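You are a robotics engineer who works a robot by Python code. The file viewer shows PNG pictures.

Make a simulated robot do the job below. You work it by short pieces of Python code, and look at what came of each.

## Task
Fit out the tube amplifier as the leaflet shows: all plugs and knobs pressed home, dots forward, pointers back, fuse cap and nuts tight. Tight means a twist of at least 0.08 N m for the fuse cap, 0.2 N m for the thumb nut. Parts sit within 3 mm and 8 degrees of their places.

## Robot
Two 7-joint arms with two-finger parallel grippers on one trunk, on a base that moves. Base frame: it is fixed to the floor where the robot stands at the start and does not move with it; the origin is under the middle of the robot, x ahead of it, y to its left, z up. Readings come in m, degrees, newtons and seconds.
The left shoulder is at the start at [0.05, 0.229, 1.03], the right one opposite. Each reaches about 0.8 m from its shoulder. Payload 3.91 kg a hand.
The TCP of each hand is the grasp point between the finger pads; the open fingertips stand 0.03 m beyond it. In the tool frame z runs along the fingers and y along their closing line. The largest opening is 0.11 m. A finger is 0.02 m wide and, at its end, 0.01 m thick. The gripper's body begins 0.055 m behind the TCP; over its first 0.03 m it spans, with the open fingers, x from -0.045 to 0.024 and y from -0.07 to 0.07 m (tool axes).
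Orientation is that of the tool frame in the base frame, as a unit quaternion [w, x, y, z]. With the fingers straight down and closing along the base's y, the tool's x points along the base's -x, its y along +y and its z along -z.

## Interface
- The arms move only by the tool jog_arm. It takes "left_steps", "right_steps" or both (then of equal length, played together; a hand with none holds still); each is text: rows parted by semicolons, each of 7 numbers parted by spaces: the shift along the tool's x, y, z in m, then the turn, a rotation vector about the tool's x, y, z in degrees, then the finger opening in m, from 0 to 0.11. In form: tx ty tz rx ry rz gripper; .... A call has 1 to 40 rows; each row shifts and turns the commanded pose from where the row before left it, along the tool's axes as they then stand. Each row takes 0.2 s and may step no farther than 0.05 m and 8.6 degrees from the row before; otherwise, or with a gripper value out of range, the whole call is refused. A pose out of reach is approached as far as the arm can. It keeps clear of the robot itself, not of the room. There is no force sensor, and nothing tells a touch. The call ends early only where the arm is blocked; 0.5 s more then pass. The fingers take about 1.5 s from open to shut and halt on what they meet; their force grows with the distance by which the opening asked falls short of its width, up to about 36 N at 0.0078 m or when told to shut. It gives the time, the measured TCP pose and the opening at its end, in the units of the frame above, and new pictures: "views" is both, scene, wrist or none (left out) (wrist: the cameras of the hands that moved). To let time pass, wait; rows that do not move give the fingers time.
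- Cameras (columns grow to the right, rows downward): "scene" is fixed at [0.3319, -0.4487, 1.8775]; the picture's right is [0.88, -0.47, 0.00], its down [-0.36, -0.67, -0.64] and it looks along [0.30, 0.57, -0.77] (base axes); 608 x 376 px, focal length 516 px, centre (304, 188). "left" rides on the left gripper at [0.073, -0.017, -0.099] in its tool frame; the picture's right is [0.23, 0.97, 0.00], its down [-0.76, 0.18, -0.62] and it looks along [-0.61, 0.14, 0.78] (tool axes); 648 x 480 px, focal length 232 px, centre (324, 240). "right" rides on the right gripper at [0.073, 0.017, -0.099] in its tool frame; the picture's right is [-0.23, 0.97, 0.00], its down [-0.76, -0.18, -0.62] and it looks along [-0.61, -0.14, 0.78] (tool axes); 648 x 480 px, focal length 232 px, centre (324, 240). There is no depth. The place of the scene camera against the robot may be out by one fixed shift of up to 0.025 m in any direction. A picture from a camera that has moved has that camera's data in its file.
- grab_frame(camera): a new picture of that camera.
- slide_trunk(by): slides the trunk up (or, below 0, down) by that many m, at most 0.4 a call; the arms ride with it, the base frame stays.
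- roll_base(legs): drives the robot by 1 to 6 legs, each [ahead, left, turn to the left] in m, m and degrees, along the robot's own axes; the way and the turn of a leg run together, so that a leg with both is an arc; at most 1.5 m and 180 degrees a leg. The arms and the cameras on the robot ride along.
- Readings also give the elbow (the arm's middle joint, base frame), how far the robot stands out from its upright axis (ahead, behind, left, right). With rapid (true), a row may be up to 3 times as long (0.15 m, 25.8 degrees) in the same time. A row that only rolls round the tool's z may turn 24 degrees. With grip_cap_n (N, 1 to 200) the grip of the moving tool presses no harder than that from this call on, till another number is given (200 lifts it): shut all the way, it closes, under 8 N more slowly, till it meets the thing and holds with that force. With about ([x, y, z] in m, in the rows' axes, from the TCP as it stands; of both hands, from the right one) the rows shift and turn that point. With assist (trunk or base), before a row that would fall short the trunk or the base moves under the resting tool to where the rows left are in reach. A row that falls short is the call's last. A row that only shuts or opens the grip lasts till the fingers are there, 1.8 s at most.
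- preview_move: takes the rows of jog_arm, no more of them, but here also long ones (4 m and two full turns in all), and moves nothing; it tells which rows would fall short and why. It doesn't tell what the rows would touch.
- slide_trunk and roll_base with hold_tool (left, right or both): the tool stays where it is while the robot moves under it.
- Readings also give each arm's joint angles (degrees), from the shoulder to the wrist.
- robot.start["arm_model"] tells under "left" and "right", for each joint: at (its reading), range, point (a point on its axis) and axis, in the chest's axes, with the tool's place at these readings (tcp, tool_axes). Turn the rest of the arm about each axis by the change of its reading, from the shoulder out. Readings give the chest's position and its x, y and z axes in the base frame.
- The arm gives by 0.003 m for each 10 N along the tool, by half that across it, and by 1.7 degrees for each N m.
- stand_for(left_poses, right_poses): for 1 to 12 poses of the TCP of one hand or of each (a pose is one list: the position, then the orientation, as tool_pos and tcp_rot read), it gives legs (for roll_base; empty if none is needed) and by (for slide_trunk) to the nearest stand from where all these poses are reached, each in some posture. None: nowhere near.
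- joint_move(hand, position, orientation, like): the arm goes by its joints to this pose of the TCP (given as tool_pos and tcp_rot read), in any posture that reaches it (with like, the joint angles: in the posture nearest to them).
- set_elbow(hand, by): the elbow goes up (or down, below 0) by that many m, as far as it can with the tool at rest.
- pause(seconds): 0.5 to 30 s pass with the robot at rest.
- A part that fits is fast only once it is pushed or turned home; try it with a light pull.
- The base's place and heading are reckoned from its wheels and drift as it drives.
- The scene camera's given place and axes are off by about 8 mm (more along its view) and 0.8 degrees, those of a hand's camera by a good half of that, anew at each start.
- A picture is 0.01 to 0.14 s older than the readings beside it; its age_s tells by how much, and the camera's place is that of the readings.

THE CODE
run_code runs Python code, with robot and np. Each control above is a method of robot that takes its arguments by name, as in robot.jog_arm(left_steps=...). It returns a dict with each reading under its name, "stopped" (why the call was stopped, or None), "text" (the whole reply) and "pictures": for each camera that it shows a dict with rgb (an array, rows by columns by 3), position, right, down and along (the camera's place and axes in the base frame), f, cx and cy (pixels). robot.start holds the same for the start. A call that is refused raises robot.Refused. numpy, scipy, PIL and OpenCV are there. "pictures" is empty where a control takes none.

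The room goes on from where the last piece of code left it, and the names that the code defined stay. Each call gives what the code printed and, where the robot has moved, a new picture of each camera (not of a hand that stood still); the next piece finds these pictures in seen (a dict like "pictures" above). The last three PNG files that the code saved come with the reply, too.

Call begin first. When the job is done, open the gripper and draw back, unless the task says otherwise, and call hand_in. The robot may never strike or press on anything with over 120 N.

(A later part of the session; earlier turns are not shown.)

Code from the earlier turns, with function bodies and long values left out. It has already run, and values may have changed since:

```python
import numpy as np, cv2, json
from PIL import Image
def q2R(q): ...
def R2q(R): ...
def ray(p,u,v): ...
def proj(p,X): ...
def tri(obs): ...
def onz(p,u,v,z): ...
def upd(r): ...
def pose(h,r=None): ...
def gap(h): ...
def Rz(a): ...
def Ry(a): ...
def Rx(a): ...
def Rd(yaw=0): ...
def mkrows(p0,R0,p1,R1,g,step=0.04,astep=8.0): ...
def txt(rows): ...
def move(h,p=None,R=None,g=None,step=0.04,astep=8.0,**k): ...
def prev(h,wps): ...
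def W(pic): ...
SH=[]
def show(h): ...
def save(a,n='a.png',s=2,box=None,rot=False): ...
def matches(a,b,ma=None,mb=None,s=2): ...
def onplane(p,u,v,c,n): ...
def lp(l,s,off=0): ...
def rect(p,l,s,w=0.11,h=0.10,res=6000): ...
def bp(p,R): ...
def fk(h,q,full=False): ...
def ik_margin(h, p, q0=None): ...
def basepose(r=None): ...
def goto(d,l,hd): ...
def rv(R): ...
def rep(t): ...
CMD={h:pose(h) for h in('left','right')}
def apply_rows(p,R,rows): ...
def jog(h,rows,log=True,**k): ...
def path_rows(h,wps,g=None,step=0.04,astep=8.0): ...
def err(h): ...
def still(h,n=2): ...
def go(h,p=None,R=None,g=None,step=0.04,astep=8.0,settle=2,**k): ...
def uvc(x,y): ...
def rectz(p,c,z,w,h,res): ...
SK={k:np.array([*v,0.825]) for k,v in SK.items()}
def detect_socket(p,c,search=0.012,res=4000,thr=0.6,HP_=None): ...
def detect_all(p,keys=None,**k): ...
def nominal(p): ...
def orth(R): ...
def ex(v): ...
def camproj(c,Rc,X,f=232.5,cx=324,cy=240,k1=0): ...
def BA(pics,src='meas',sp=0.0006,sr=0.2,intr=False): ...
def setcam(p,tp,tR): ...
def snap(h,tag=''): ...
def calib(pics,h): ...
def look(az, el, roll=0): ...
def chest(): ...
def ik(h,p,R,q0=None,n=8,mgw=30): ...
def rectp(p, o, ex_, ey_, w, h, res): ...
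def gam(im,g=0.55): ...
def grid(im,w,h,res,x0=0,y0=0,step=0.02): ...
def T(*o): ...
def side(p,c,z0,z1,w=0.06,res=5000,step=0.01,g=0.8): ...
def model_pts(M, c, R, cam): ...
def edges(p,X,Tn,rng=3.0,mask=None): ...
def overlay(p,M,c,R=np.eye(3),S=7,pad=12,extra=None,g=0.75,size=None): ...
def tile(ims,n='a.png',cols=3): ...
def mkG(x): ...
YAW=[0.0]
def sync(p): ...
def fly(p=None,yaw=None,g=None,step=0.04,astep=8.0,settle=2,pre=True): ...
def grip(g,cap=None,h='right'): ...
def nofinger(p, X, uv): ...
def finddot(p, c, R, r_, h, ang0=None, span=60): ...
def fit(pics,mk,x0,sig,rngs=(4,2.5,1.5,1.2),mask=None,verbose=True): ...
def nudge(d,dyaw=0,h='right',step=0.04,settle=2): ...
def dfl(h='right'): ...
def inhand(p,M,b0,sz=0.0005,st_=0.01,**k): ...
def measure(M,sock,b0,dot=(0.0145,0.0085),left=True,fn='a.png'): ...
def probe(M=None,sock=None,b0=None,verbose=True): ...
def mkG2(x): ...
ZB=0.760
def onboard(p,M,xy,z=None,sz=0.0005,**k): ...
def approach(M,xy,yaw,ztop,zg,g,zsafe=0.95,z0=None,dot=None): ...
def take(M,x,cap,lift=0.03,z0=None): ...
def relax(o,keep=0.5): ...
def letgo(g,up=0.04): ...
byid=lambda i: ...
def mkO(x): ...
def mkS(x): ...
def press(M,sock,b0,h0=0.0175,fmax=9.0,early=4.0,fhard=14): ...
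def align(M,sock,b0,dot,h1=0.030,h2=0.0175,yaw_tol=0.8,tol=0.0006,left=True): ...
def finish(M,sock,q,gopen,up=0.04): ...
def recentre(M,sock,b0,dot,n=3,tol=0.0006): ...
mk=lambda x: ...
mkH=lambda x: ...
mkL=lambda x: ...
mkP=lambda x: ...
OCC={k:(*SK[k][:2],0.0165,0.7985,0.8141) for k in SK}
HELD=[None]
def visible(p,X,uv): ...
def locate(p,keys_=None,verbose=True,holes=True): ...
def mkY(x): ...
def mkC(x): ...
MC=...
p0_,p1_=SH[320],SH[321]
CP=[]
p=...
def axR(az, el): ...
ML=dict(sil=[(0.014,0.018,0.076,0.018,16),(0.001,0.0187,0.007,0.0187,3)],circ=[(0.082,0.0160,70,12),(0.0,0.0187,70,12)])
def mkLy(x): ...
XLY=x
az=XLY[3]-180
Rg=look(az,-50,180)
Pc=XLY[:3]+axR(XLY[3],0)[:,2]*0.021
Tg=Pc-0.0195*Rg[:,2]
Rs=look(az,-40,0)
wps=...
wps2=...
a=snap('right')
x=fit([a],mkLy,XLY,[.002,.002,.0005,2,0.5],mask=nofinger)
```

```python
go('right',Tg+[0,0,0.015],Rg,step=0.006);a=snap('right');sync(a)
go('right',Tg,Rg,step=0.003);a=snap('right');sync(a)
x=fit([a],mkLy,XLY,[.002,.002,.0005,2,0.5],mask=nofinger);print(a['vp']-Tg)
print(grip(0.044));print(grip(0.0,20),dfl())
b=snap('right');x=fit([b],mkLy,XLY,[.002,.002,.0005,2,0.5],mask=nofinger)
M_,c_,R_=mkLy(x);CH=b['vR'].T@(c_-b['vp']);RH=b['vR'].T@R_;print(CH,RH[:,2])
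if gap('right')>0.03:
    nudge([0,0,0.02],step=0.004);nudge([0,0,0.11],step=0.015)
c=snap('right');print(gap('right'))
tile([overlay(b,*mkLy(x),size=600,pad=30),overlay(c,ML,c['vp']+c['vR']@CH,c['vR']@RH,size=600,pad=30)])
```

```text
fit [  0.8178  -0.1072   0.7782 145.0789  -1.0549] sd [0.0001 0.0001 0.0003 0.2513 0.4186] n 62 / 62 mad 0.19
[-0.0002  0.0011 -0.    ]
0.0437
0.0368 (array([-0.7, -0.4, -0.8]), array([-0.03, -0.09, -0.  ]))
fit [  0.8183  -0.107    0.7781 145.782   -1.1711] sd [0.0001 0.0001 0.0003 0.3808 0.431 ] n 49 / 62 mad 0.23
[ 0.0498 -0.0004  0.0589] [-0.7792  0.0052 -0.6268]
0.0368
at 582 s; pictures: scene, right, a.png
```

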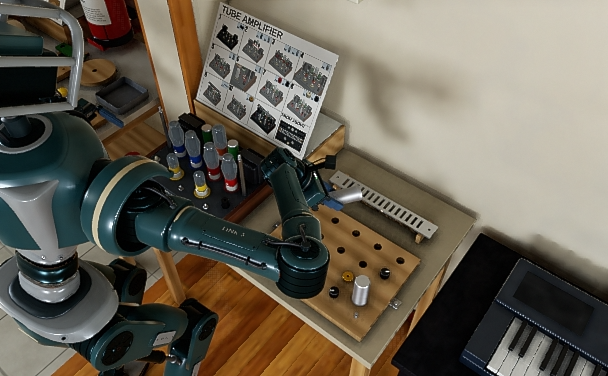

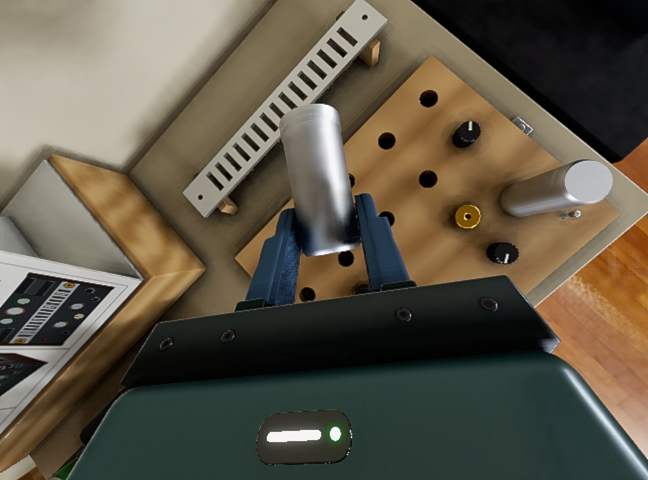

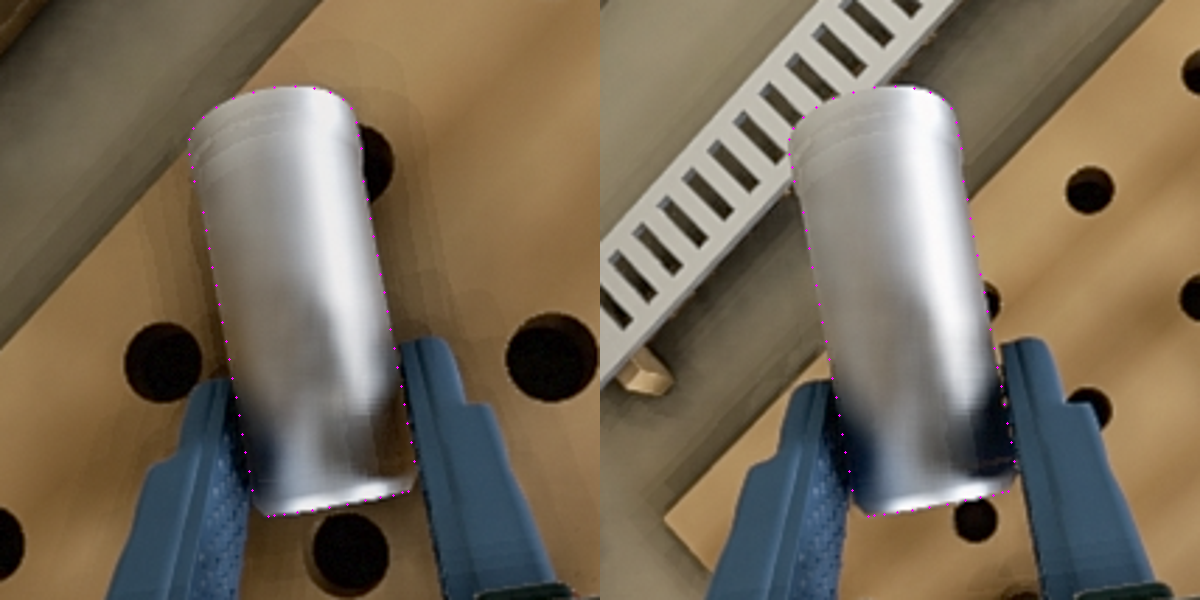

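```python
p_=CMD['right'][0].copy()
Rs=look(az,-38.8,0);print('axis',Rs@RH[:,2])
go('right',p_,look(az,-45,90),astep=6,settle=0);go('right',p_,Rs,astep=6)
a=snap('right');sync(a)
SP=np.array([0.808,-0.109,ZB]);Ts=SP-Rs@CH;print(Ts,prev('right',[(Ts,Rs)]))
go('right',Ts+[0,0,0.03],Rs,step=0.012);a=snap('right');sync(a)
go('right',Ts+[0,0,0.004],Rs,step=0.005);a=snap('right');sync(a);print(a['vp']+a['vR']@CH,a['vR']@RH[:,2],gap('right'))
x=onboard(a,MC,SP[:2],ZB+0.004,sz=0.002)
tile([overlay(a,MC,a['vp']+a['vR']@CH,size=600,pad=30)])
```

```text
axis [0.0027 0.0044 1.    ]
[ 0.7962 -0.1003  0.8357] every row is in reach
[ 0.8078 -0.1073  0.764 ] [0.0022 0.0009 1.    ] 0.0368
fit [ 0.8076 -0.1071  0.7636] sd [0.0002 0.0002 0.0001] n 54 / 72 mad 0.18
at 593 s; pictures: scene, right, a.png
```

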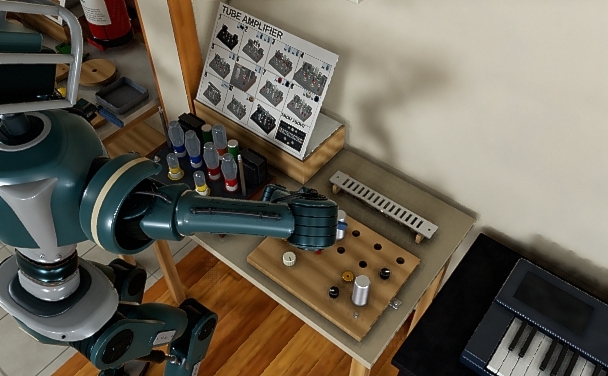

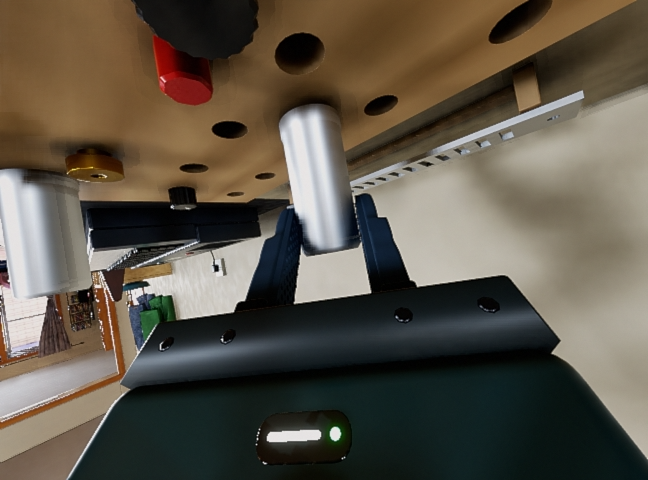

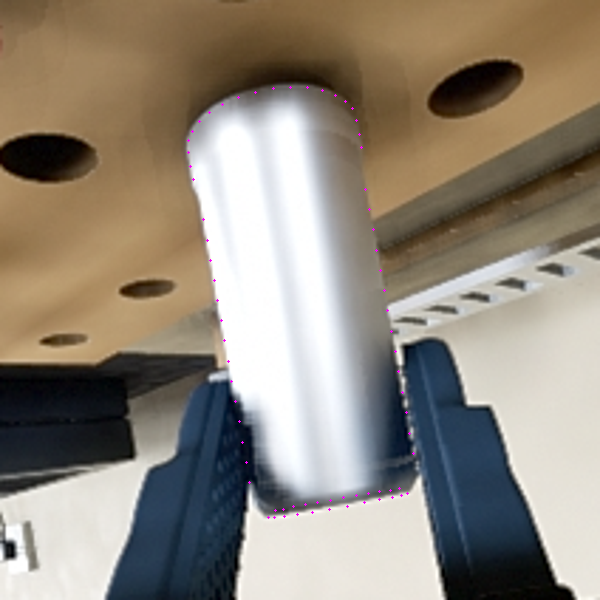

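```python
nudge([0,0,-0.002],step=0.002);nudge([0,0,-0.002],step=0.001);print(dfl())
grip(0.044);grip(0.07)
a=snap('right');x=onboard(a,MC,[0.8076,-0.1071]);sync(a)
nudge([0,0,0.07],step=0.007)
go('right',[0.80,-0.105,0.94],Rd(az),step=0.01,astep=4);YAW[0]=az
b=snap('right');x=onboard(b,MC,x[:2]);sync(b)
tile([overlay(b,MC,x,size=600,pad=30)])
```

```text
(array([-0.1, -0. ,  0.8]), array([-0.15, -0.08, -0.05]))
fit [ 0.8074 -0.1068  0.7598] sd [0.0002 0.0002 0.0001] n 63 / 72 mad 0.16
fit [ 0.8085 -0.1079  0.7599] sd [0.0002 0.0002 0.0005] n 71 / 72 mad 0.21
at 604 s; pictures: scene, right, a.png
```

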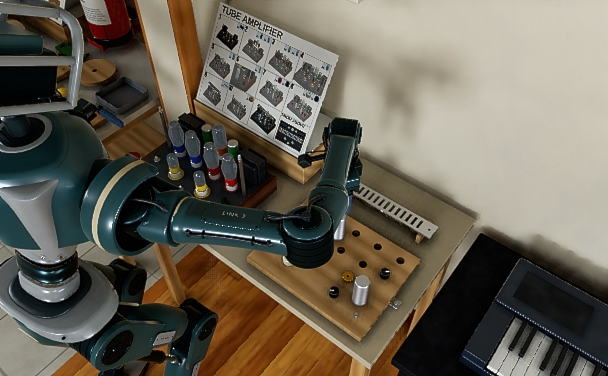

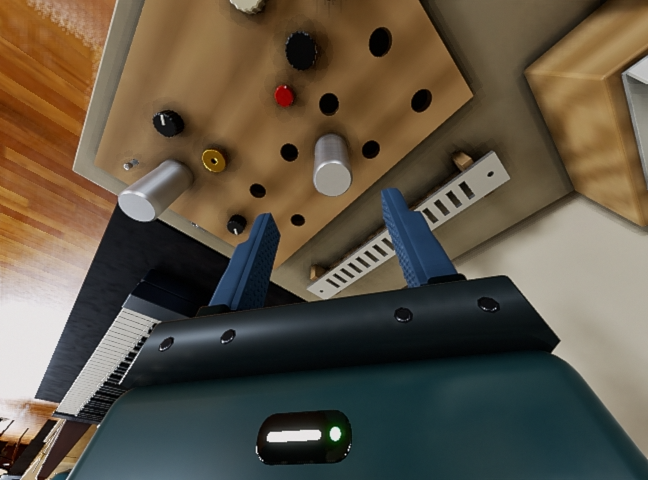

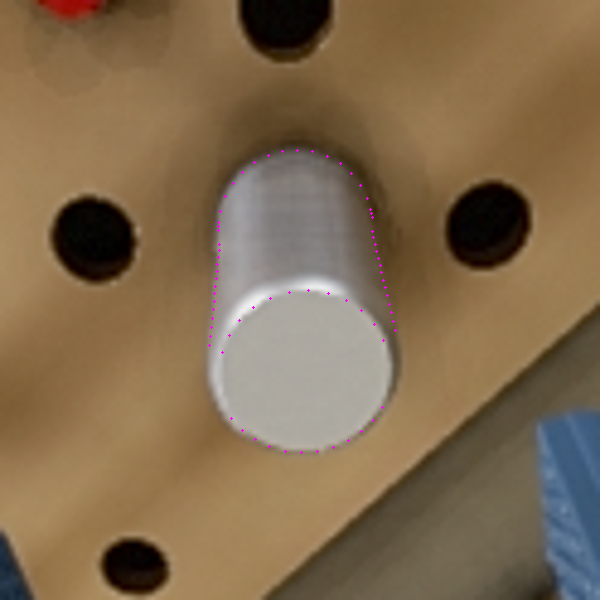

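```python
def check(p,M,xy,z0=None,frac=0.6):
    x=onboard(p,M,xy,z0)
    if (fit.w>0.3).mean()<frac or np.linalg.norm(x[:2]-np.array(xy[:2]))>0.0035:
        tile([overlay(p,M,x,pad=30,size=700)]);raise RuntimeError('part not as expected')
    return x
def descend(M,xy,ztop,zg,z0=None,frac=0.6):
    a=snap('right');x=check(a,M,xy,z0,frac);sync(a)
    fly([x[0],x[1],ztop+0.042],step=0.008)
    a=snap('right');x=check(a,M,x,z0,frac);sync(a)
    fly([x[0],x[1],zg],step=0.005)
    b=snap('right');x=check(b,M,x,z0,frac);sync(b)
    for it in range(3):
        e=x-b['vp'];e[2]=zg-b['vp'][2];print('offset',(e*1000).round(2))
        if np.linalg.norm(e[:2])<0.0007 and abs(e[2])<0.0012: break
        nudge(e*0.8,step=0.003);b=snap('right');x=check(b,M,x,z0,frac);sync(b)
    return a,b,x
a,b,x=descend(MC,x[:2],0.843,0.846)
grip(0.044)
d,xh,m,b0=take(MC,x,25,lift=0.04)
B0=xh[:3].copy();HELD[0]=(0.019,0.0,B0[2])
if gap('right')<0.03: raise RuntimeError('no grip')
fly([0.80,-0.10,0.99],step=0.025);fly([0.70,0.03,1.06],-20,step=0.03);fly([0.67,0.3545,1.06],0,step=0.03);fly([0.67,0.3545,0.985],step=0.012)
e=snap('right');locate(e);xh,m2=inhand(e,MC,B0);sync(e);l_=snap('left')
tile([overlay(b,MC,x,pad=20,size=500),overlay(d,*m,pad=20,size=500),overlay(e,*m2,pad=20,size=500),side(l_,SK['yL'],0.85,0.99,0.07,3570)],cols=4)
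```

```text
fit [ 0.8085 -0.108   0.7599] sd [0.0002 0.0002 0.0005] n 71 / 72 mad 0.19
fit [ 0.8089 -0.107   0.7601] sd [0.0002 0.0002 0.0004] n 72 / 72 mad 0.18
fit [ 0.8077 -0.1071  0.76  ] sd [0.0002 0.0002 0.0003] n 70 / 72 mad 0.17
offset [-0.48  0.6   1.5 ]
fit [ 0.8083 -0.1076  0.7605] sd [0.0002 0.0002 0.0003] n 70 / 72 mad 0.19
offset [ 0.29 -0.37 -0.47]
gap 0.0365 (array([ 0. , -0.3, -0.3]), array([-0.29,  0.33,  0.11]))
fit [ 0.8082 -0.1075  0.7601] sd [0.0002 0.0002 0.0003] n 61 / 72 mad 0.17
inhand [-0.2042  0.1848 86.2398]
(array([-0.6,  0.3, -1. ]), array([-0.29,  0.33, -0.12]))
(array([0. , 1.5, 1. ]), array([-0.19,  0.28, -0.12])) 0.0365
fit [-0.      0.0002  0.086  -0.0025  0.0046] sd [0.0003 0.0002 0.0004 0.0031 0.0036] n 62 / 72 mad 0.17
locate holes 0 edges 162 d [-0.05  0.25  0.12] sd [0.19 0.19 0.19] mad 0.12
fit [ 0.0004  0.0002  0.0855 -0.0017  0.0058] sd [0.0003 0.0002 0.0004 0.0032 0.0041] n 63 / 72 mad 0.20
at 622 s; pictures: scene, right, a.png
```

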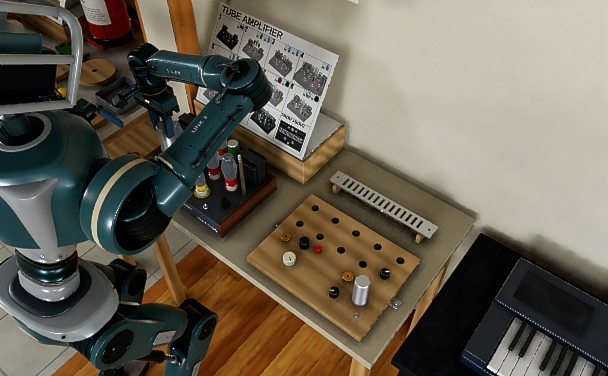

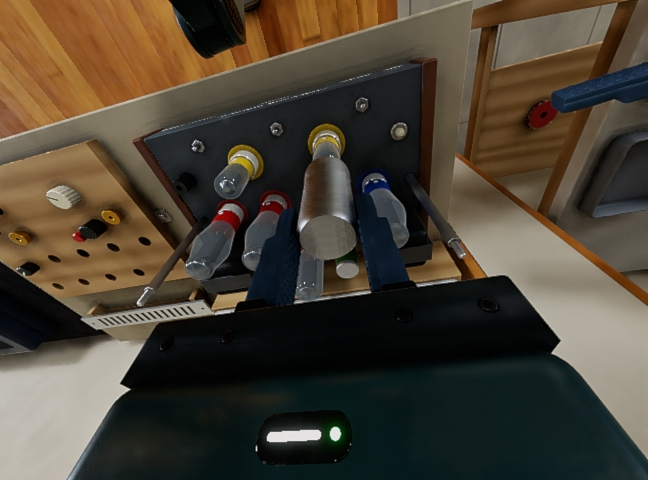

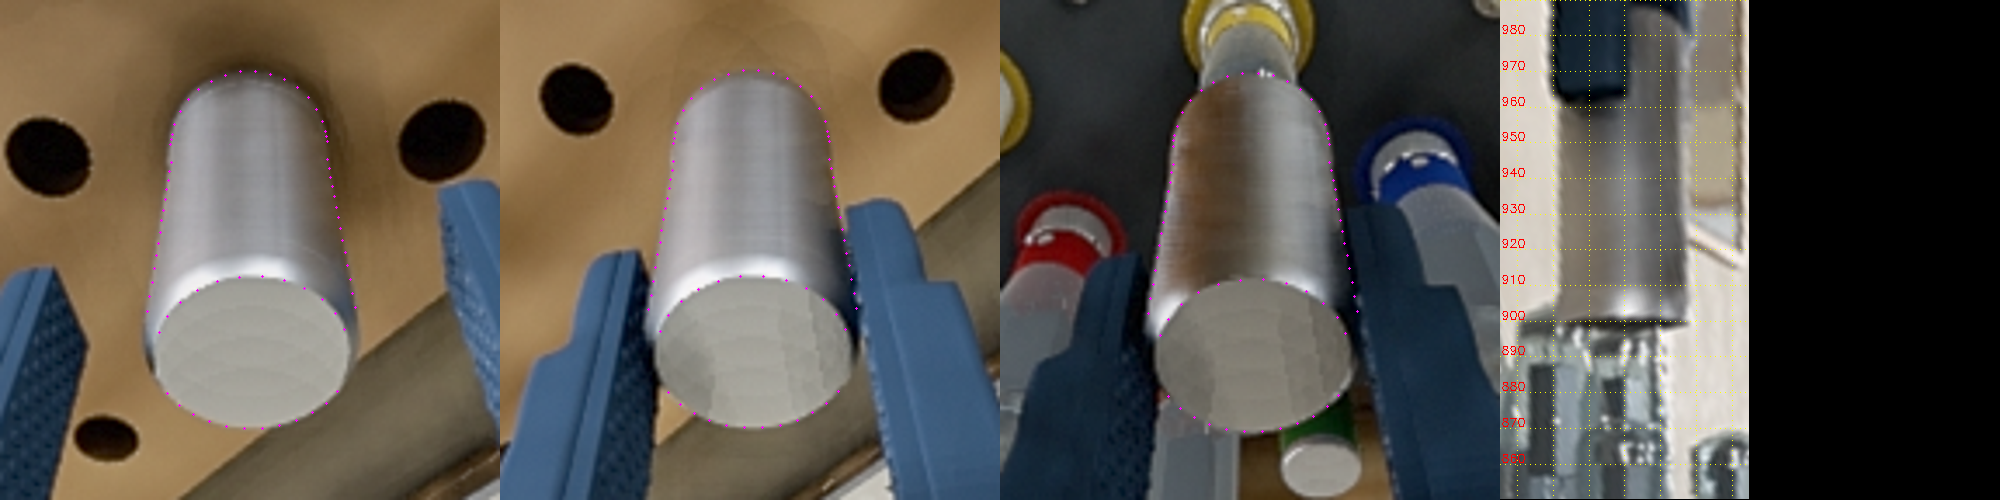

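```python
def here(b0,T,verbose=True):
    r_=snap('right');locate(r_,verbose=False);e=r_['vp']+r_['vR']@np.array(b0)-T;d=r_['vp']-CMD['right'][0]
    if verbose: print('e',(e*1000).round(2),'give',(d*1000).round(1),'rot',rv(r_['vR']@CMD['right'][1].T).round(2),'tilt',np.degrees(r_['vR'][:2,2]).round(2),'gap',gap('right'))
    return r_,e,d
def centre(b0,T,h,step=0.006,tol=0.0005,n=4):
    r_,e,d=here(b0,T,False);sync(r_)
    R=Rd(YAW[0]);go('right',T+[0,0,h]-R@np.array(b0),R,step=step)
    for it in range(n):
        r_,e,d=here(b0,T)
        if d[2]>0.0025: raise RuntimeError('contact while centring')
        sync(r_)
        if np.linalg.norm(e[:2])<tol: break
        if it<n-1: nudge([-0.7*e[0],-0.7*e[1],0])
    return r_,e
def push(b0,T,dz=0.003,fmax=0.009,n=14):
    for i in range(n):
        nudge([0,0,-dz],step=0.003);r_,e,d=here(b0,T)
        if d[2]>fmax: break
    return r_,e,d
B0=np.array([0.0002,0.0002,0.086]);T_=np.array([*SK['yL'][:2],0.798])
centre(B0,T_,0.080,tol=0.0008)
r_,e=centre(B0,T_,0.020)
xh,m2=inhand(r_,MC,B0);l_=snap('left')
tile([overlay(r_,*m2,pad=20,size=600),side(l_,SK['yL'],0.78,0.85,0.07,8500)])
```

```text
e [ 0.88  0.36 80.52] give [0.8 0.1 0.5] rot [ 0.18 -0.07  0.03] tilt [0.07 0.18] gap 0.0365
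e [ 0.88  0.36 80.58] give [0.6 0.2 0.1] rot [ 0. -0.  0.] tilt [0.08 0.18] gap 0.0365
e [ 0.25 -0.22 80.37] give [ 0.  -0.3 -0.2] rot [-0.05  0.02 -0.02] tilt [0.05 0.13] gap 0.0365
e [-0.95 -0.48 19.72] give [-1.  -0.8 -0.3] rot [ 0.19 -0.02  0.03] tilt [0.02 0.19] gap 0.0365
e [-0.21  0.19 19.54] give [ 0.   0.4 -0.2] rot [-0.02 -0.04  0.03] tilt [0.06 0.17] gap 0.0365
fit [-0.0001 -0.      0.0858  0.0002  0.0014] sd [0.0002 0.0002 0.0004 0.0034 0.0036] n 62 / 72 mad 0.20
at 629 s; pictures: scene, right, a.png
```

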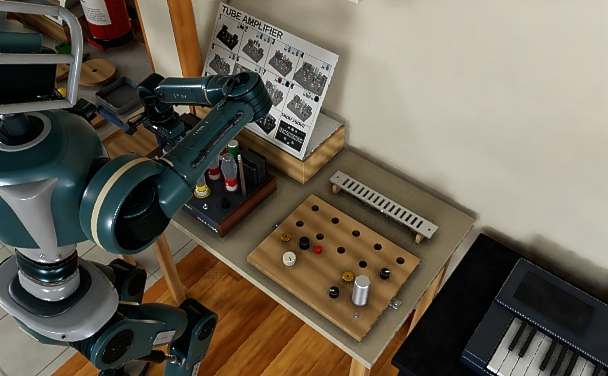

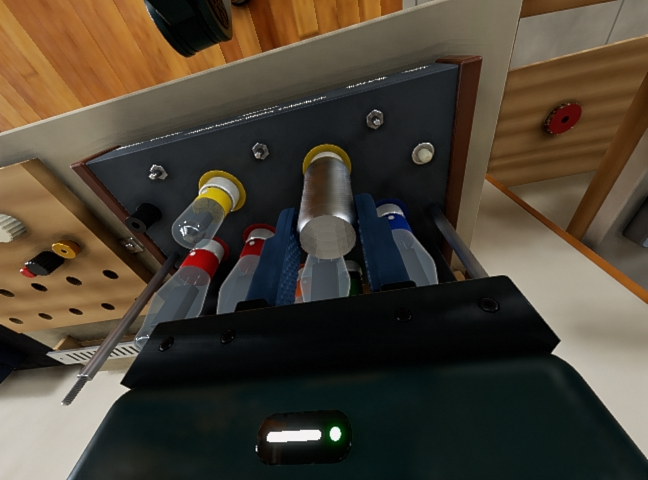

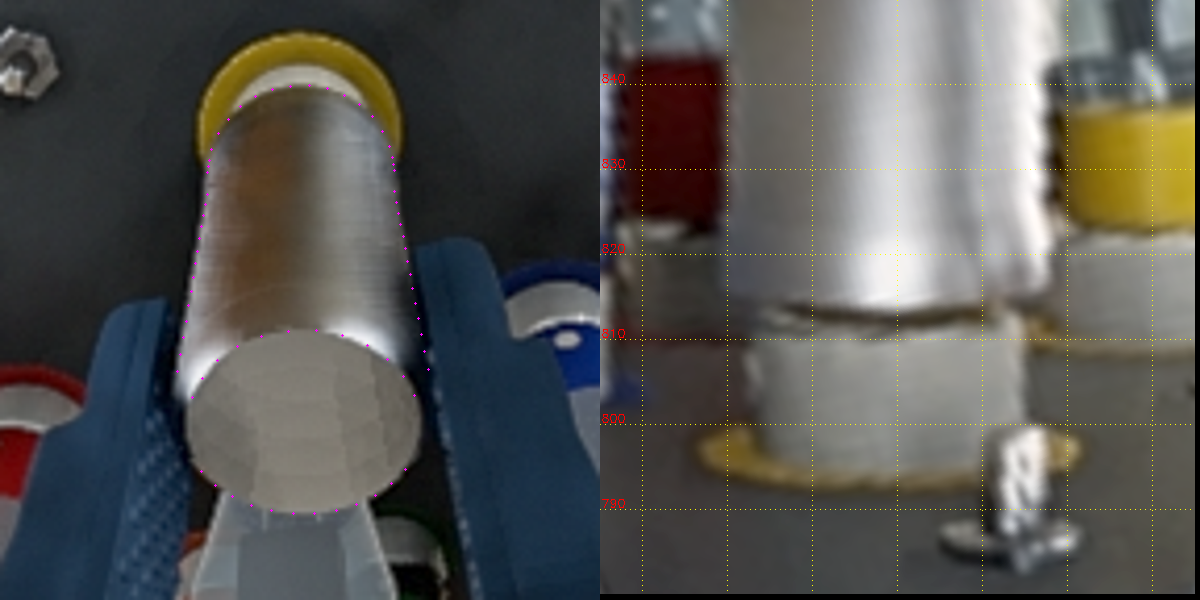

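```python
r_,e,d=push(B0,T_,fmax=0.008)
xh,m2=inhand(r_,MC,B0,sz=0.002);l_=snap('left')
tile([overlay(r_,*m2,pad=20,size=600),side(l_,SK['yL'],0.78,0.85,0.07,8500)])
```

```text
e [-0.26  0.22 16.14] give [ 0.1  0.  -0.4] rot [ 0.    0.11 -0.03] tilt [-0.05  0.17] gap 0.0365
e [-0.12  0.22 13.85] give [0.1 0.  0.3] rot [ 0.01  0.02 -0.02] tilt [0.05 0.18] gap 0.0365
e [ 0.05 -0.29 10.41] give [ 0.6 -0.4 -0.1] rot [-0.04  0.26 -0.06] tilt [-0.19  0.13] gap 0.0365
e [0.06 0.03 7.76] give [0.7 0.1 0.2] rot [-0.16  0.27 -0.05] tilt [-0.2   0.01] gap 0.0365
e [0.02 0.04 5.14] give [ 0.4 -0.   0.6] rot [-0.08  0.1  -0.04] tilt [-0.04  0.08] gap 0.0365
e [-0.    0.16  2.15] give [ 0.3 -0.   0.6] rot [ 0.01  0.04 -0.03] tilt [0.02 0.17] gap 0.0365
e [-0.61  0.31  0.37] give [-0.3  0.4  1.8] rot [-0.17  0.06 -0.02] tilt [0. 0.] gap 0.0365
e [-0.62  0.3   0.36] give [-0.3  0.3  4.8] rot [-0.14  0.05 -0.  ] tilt [0.02 0.03] gap 0.0365
e [-0.56  0.48  0.22] give [-0.3  0.4  7.7] rot [-0.04  0.03  0.01] tilt [0.03 0.12] gap 0.0365
e [-0.3   0.5  -1.08] give [-0.2  0.2  9.4] rot [ 0.04 -0.09  0.01] tilt [0.15 0.21] gap 0.0365
fit [ 0.0003 -0.0004  0.0841  0.0068  0.0037] sd [0.0003 0.0002 0.0005 0.0033 0.0036] n 63 / 72 mad 0.17
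at 636 s; pictures: scene, right, a.png
```

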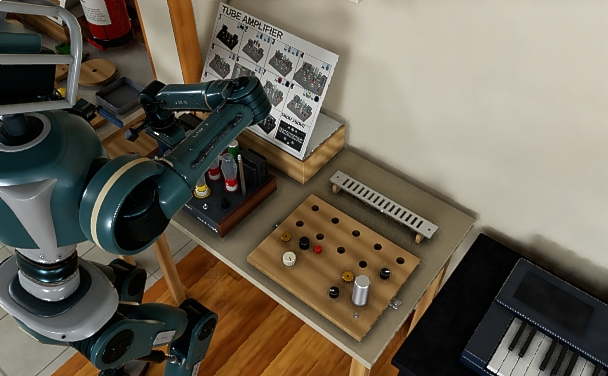

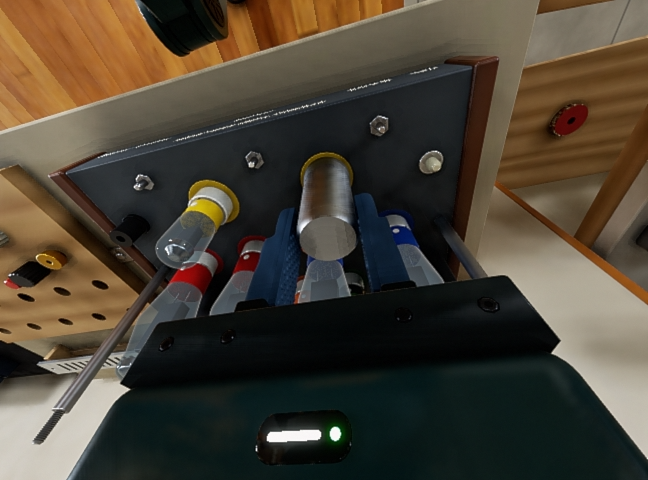

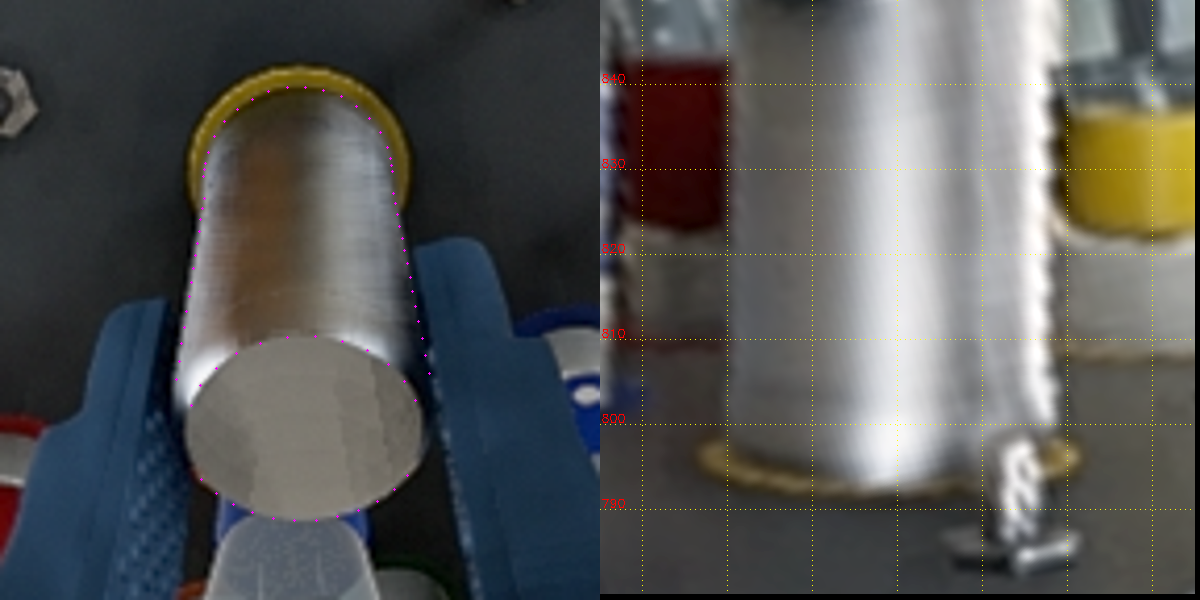

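```python
def pulltest(b0,T,d,pull=0.002):
    nudge([0,0,d[2]+pull],step=0.004);print('pull',end=' ');r1,e1,d1=here(b0,T)
    nudge([0,0,-pull-0.005],step=0.004);r2,e2,d2=here(b0,T)
    nudge([0,0,d2[2]-0.0005],step=0.004)
    return e1[2]-e2[2]
print('rose by',pulltest(B0,T_,d)*1000)
HELD[0]=None;OCC['canL']=(*SK['yL'][:2],0.0187,0.7985,0.88)
a,b=letgo(0.046,0.045);print((onboard(b,MC,T_,0.798,sz=0.002)-T_)*1000)
```

```text
pull e [-0.38  0.45 -1.14] give [-0.   0.3 -2.1] rot [-0.01  0.1   0.06] tilt [-0.03  0.15] gap 0.0365
e [-0.38  0.48 -1.19] give [-0.1  0.3  4.9] rot [-0.01  0.04  0.06] tilt [0.02 0.16] gap 0.0365
rose by 0.04869891881709165
fit [0.6718 0.3546 0.7993] sd [0.0003 0.0001 0.0007] n 71 / 72 mad 0.21
[-0.4407  0.126   1.2986]
at 641 s; pictures: scene, right
```

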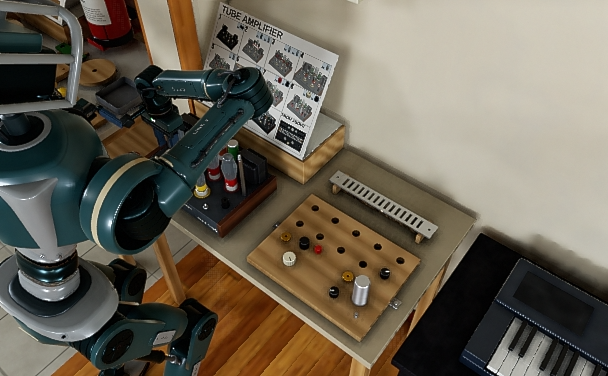

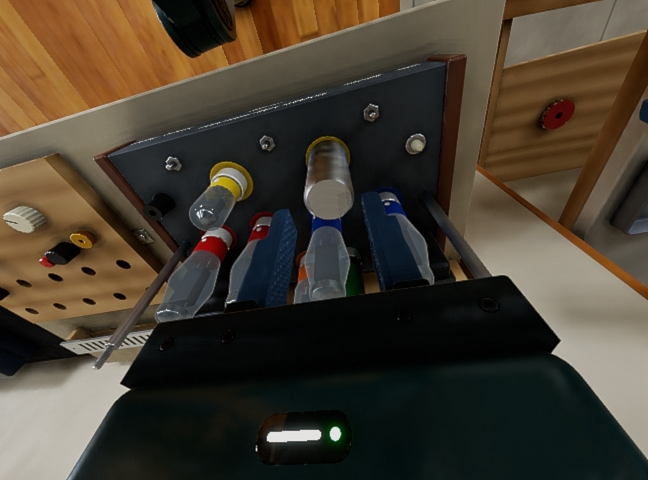

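```python
fly([0.67,0.35,1.03],step=0.03);fly([0.70,0.0,1.03],-90,g=0.07,step=0.03);fly([0.6875,-0.2593,0.99],step=0.02)
for z in(0.96,0.93,0.91):
    a=snap('right');x=check(a,MC,[0.6875,-0.2593]);sync(a);fly([x[0],x[1],z],step=0.006)
a,b,x=descend(MC,x[:2],0.843,0.846)
grip(0.044)
d,xh,m,b0=take(MC,x,28,lift=0.04)
B0=xh[:3].copy();HELD[0]=(0.019,0.0,B0[2])
if gap('right')<0.03: raise RuntimeError('no grip')
fly([0.69,-0.25,0.97],step=0.025);fly([0.70,0.03,1.06],-45,step=0.03);fly([0.67,0.2505,1.06],0,step=0.03);fly([0.67,0.2505,0.985],step=0.012)
e=snap('right');locate(e);xh,m2=inhand(e,MC,B0);sync(e)
B0=(B0+xh[:3])/2;T_=np.array([*SK['yR'][:2],0.798])
centre(B0,T_,0.080,tol=0.0009)
r_,e=centre(B0,T_,0.020)
xh,m2=inhand(r_,MC,B0);l_=snap('left')
tile([overlay(r_,*m2,pad=20,size=600),side(l_,SK['yR'],0.78,0.85,0.07,8500)])
```

```text
fit [ 0.6873 -0.2596  0.76  ] sd [0.0002 0.0003 0.0005] n 65 / 72 mad 0.34
fit [ 0.6867 -0.2594  0.7601] sd [0.0002 0.0002 0.0005] n 66 / 72 mad 0.25
fit [ 0.6873 -0.2587  0.7601] sd [0.0002 0.0003 0.0005] n 68 / 72 mad 0.38
fit [ 0.6876 -0.2583  0.7602] sd [0.0002 0.0002 0.0005] n 68 / 72 mad 0.31
fit [ 0.6879 -0.259   0.7604] sd [0.0001 0.0002 0.0004] n 69 / 72 mad 0.29
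fit [ 0.6879 -0.2575  0.7601] sd [0.0001 0.0003 0.0004] n 66 / 72 mad 0.29
offset [ 0.27  0.03 -0.48]
gap 0.0355 (array([-0.9, -0.3,  0.9]), array([-0.07, -0.06, -0.05]))
fit [ 0.6869 -0.2585  0.7606] sd [0.0001 0.0003 0.0004] n 57 / 72 mad 0.27
inhand [-1.1832 -0.1207 86.7962]
(array([-0.2, -1.5, -0.9]), array([-0.14,  0.03, -0.05]))
(array([-1.1, -1.7, -0.8]), array([ 0.02, -0.  , -0.05])) 0.0355
fit [-0.0007  0.0003  0.0863 -0.0026  0.0011] sd [0.0003 0.0002 0.0004 0.0031 0.0037] n 61 / 72 mad 0.18
locate holes 0 edges 157 d [0.21 0.58 0.45] sd [0.19 0.19 0.21] mad 0.13
fit [-0.0003  0.0003  0.086  -0.0037  0.0054] sd [0.0003 0.0002 0.0004 0.0031 0.0037] n 61 / 72 mad 0.19
e [ 1.41 -0.13 79.66] give [ 1.2  0.2 -0.3] rot [-0.25 -0.13 -0.09] tilt [ 0.12 -0.25] gap 0.0355
e [ 0.07  0.13 79.56] give [-0.4  0.2 -0.1] rot [ 0.   -0.01  0.03] tilt [ 0.14 -0.25] gap 0.0355
e [ 0.44  0.15 20.51] give [0.2 0.5 0.5] rot [-0.23 -0.14 -0.09] tilt [ 0.14 -0.23] gap 0.0355
fit [-0.0007  0.0001  0.0861 -0.002   0.0014] sd [0.0002 0.0002 0.0004 0.0032 0.0033] n 61 / 72 mad 0.18
at 675 s; pictures: scene, right, a.png
```

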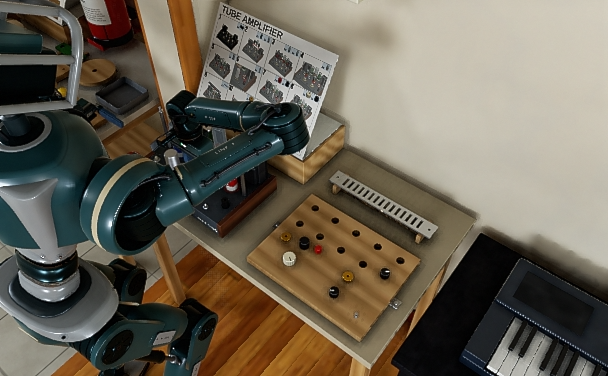

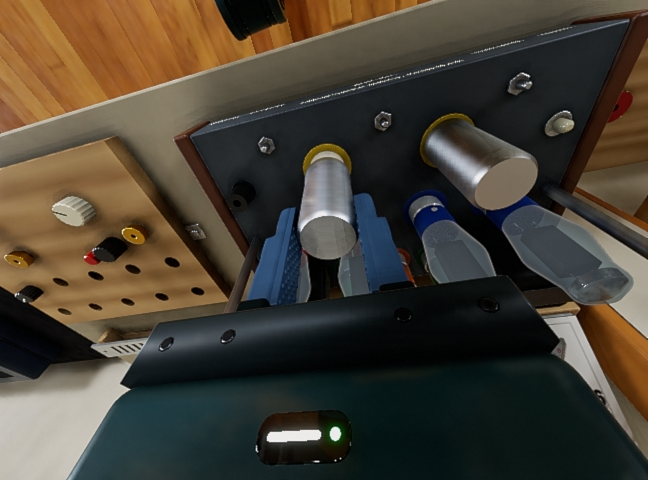

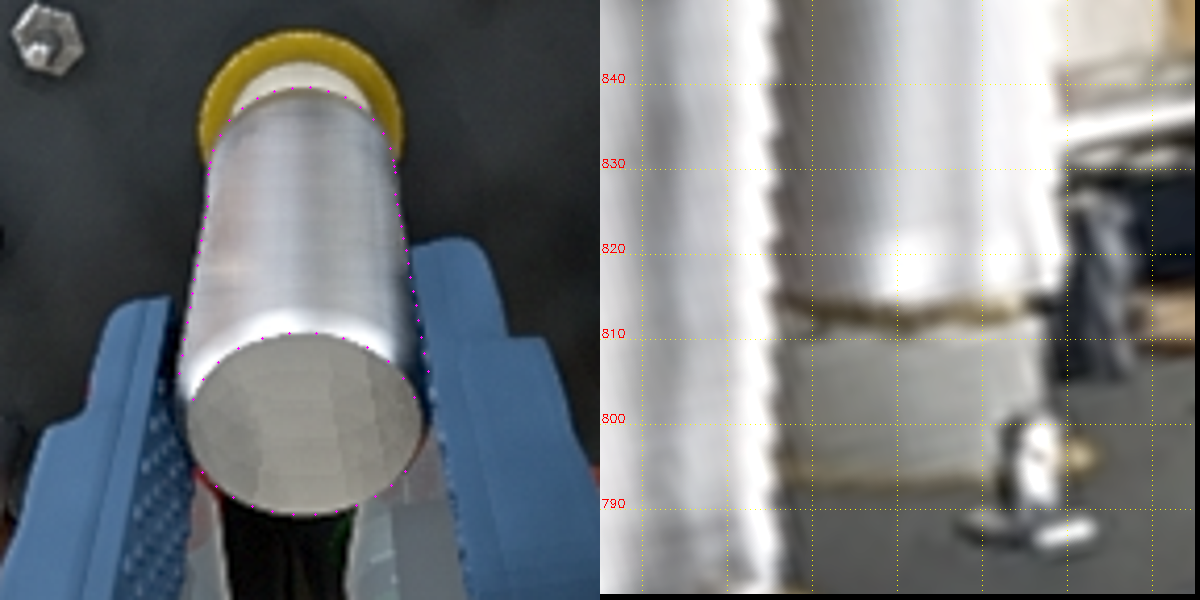

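```python
nudge([-0.0004,0,0],settle=0)
r_,e,d=push(B0,T_,fmax=0.007)
if e[2]<0.0015:
    print('rose by',pulltest(B0,T_,d)*1000)
    HELD[0]=None;OCC['canR']=(*SK['yR'][:2],0.0187,0.7985,0.88)
    a,b=letgo(0.046,0.045);print((onboard(b,MC,T_,0.798,sz=0.002)-T_)*1000)
def mkF(x): return dict(sil=[(0.002,x[3],x[4]-0.002,x[3],8)],circ=[(x[4],x[3]*0.9,180,10)]),np.array(x[:3]),np.eye(3)
pp=[SH[i] for i in(57,58,61,81,82,83)]
XF=fit(pp,mkF,[0.6437,-0.2805,ZB,0.003,0.016],[.002,.002,.0003,.0005,.002],mask=nofinger,rngs=(2.5,1.5,1.2))
tile([overlay(p,*mkF(XF),size=380,pad=6) for p in pp],'b.png',3)
```

```text
e [-1.18  0.28 17.92] give [-1.2  0.2  0.4] rot [-0.04  0.04 -0.01] tilt [ 0.1  -0.27] gap 0.0355
e [-1.2   0.3  14.67] give [-1.2  0.2  0.2] rot [-0.04  0.03  0.02] tilt [ 0.12 -0.28] gap 0.0355
e [-0.26  0.7  11.26] give [-0.4 -0.2 -0.2] rot [ 0.51 -0.05  0.02] tilt [0.19 0.28] gap 0.0355
e [-0.31  0.79  8.26] give [-0.4 -0.2 -0.3] rot [ 0.54 -0.06  0.02] tilt [0.21 0.31] gap 0.0355
e [-0.3  0.8  5.2] give [-0.3 -0.2 -0.3] rot [ 0.59  0.03 -0.02] tilt [0.12 0.35] gap 0.0355
e [-0.29  0.74  1.95] give [-0.3 -0.3 -0.6] rot [0.62 0.01 0.02] tilt [0.13 0.39] gap 0.0355
e [-0.4   0.5   0.58] give [-0.3 -0.2  1.1] rot [ 0.36  0.08 -0.01] tilt [0.06 0.12] gap 0.0355
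e [-0.31  0.61  0.62] give [-0.4 -0.   4.1] rot [ 0.31 -0.07 -0.11] tilt [0.21 0.07] gap 0.0355
e [-0.27  0.63  0.57] give [-0.4  0.   7.1] rot [ 0.32 -0.08 -0.12] tilt [0.22 0.08] gap 0.0355
pull e [-0.27  0.58  0.58] give [-0.4 -0.1 -2. ] rot [ 0.37 -0.08 -0.11] tilt [0.22 0.13] gap 0.0355
e [-0.25  0.58  0.61] give [-0.4  0.   5. ] rot [ 0.26 -0.1  -0.13] tilt [0.24 0.03] gap 0.0355
rose by -0.02141026923019318
fit [0.6714 0.2507 0.7999] sd [0.0003 0.0001 0.0007] n 69 / 72 mad 0.21
[-0.5938  0.1303  1.8543]
fit [ 0.6438 -0.2789  0.76    0.0027  0.0166] sd [0.0001 0.0001 0.0003 0.0001 0.0004] n 88 / 156 mad 0.49
at 688 s; pictures: scene, right, b.png
```

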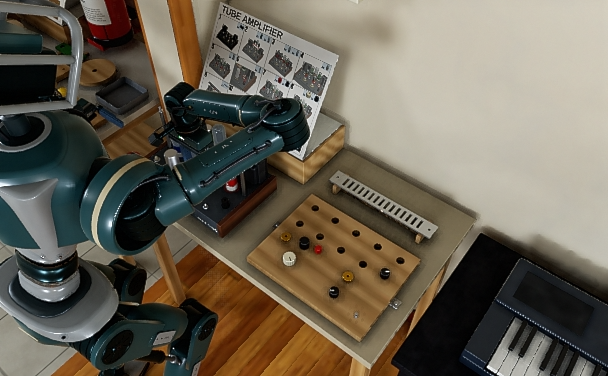

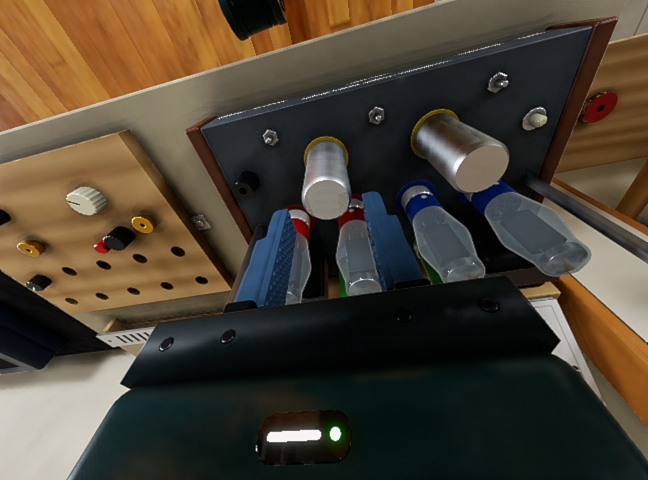

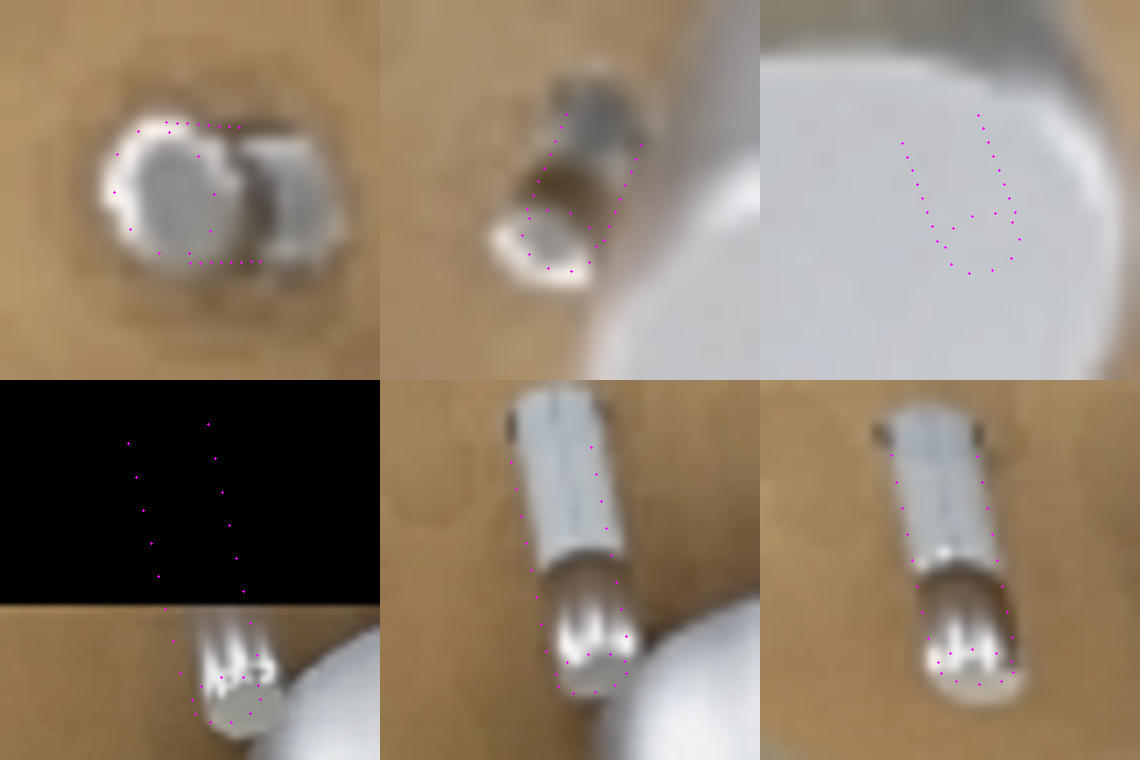

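```python
fly([0.64,0.25,0.96],step=0.02);fly([0.585,0.40,0.94],0,g=0.03,step=0.02)
go('left',[0.585,0.54,0.95],look(-88,-10,0))
outs=[];GP=[]
for yaw in(0,45,90):
    fly([0.585,0.40,0.90],yaw,step=0.015)
    a=snap('left');b=snap('right');GP.append((a,b));tp,tR=b['vp'],b['vR']
    outs.append(grid(gam(rectp(a,tp-tR[:,2]*0.07,[-1,0,0],tR[:,2],0.2,0.22,2600),0.45),0.2,0.22,2600,0,-0.07))
fly(yaw=0)
tile(outs,'a.png',3)
```

```text
at 700 s; pictures: scene, right, left, a.png
```

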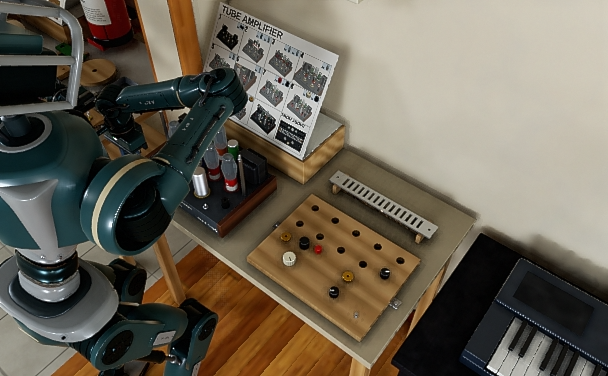

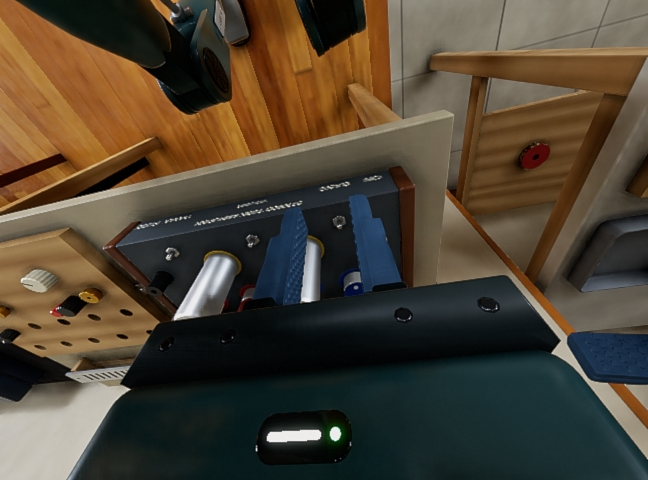

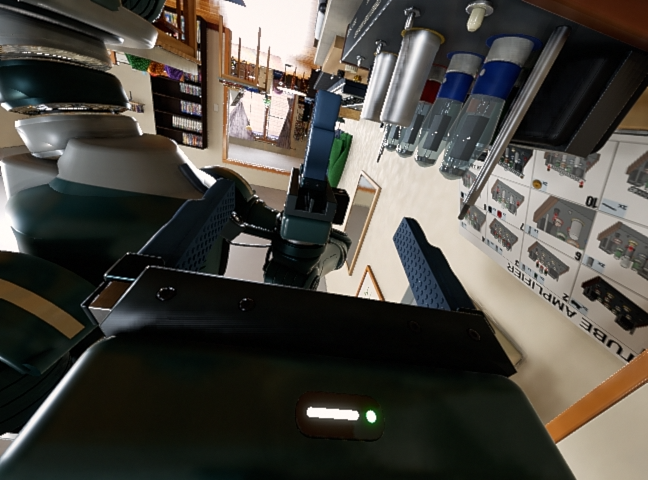

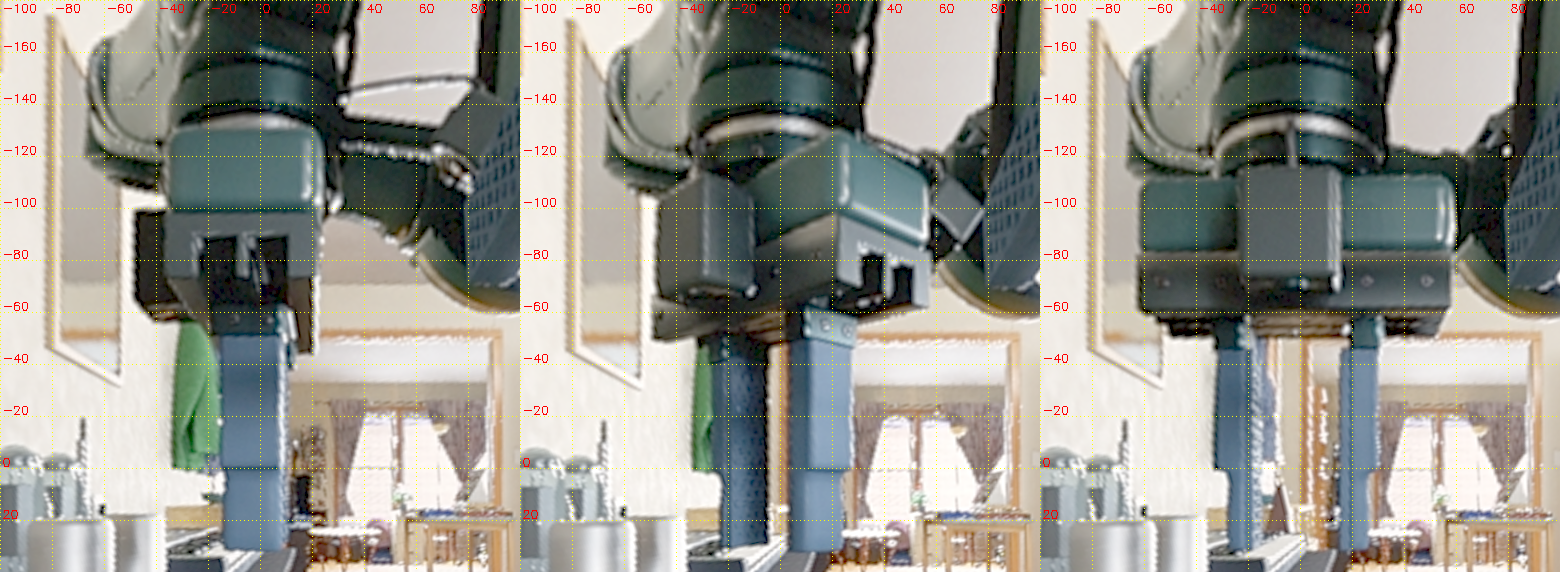

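```python
fly([0.62,0.33,1.02],0,step=0.03);fly([0.70,0.0,1.02],-60,step=0.03);fly([0.645,-0.279,0.93],-60,g=0.03,step=0.025)
go('left',[0.585,0.54,0.91],look(-80,-15,0))
a=snap('right');sync(a)
fly([0.644,-0.279,0.83],step=0.008)
FP=[]
for yaw in(-150,-60):
    fly(yaw=yaw);a=snap('right');sync(a);FP.append(a)
def mkF(x): return dict(sil=[(0.001,x[3],0.009,x[3],6),(0.0115,x[5],x[4]-0.001,x[5],4)],circ=[(x[4],x[5]*0.95,100,8,180),(x[6],x[5],60,6)]),np.array(x[:3]),np.eye(3)
XF=fit(FP,mkF,[0.644,-0.279,ZB,0.0029,0.0166,0.0031,0.0105],[.002,.002,.0003,.0003,.001,.0003,.001],mask=nofinger,rngs=(3,2,1.2))
tile([overlay(p,*mkF(XF),size=600,pad=8) for p in FP])
```

```text
fit [ 0.6437 -0.2782  0.76    0.0026  0.0168  0.0032  0.0108] sd [0.0001 0.0001 0.0003 0.0002 0.0006 0.0001 0.0006] n 65 / 68 mad 0.31
at 717 s; pictures: scene, right, left, a.png
```

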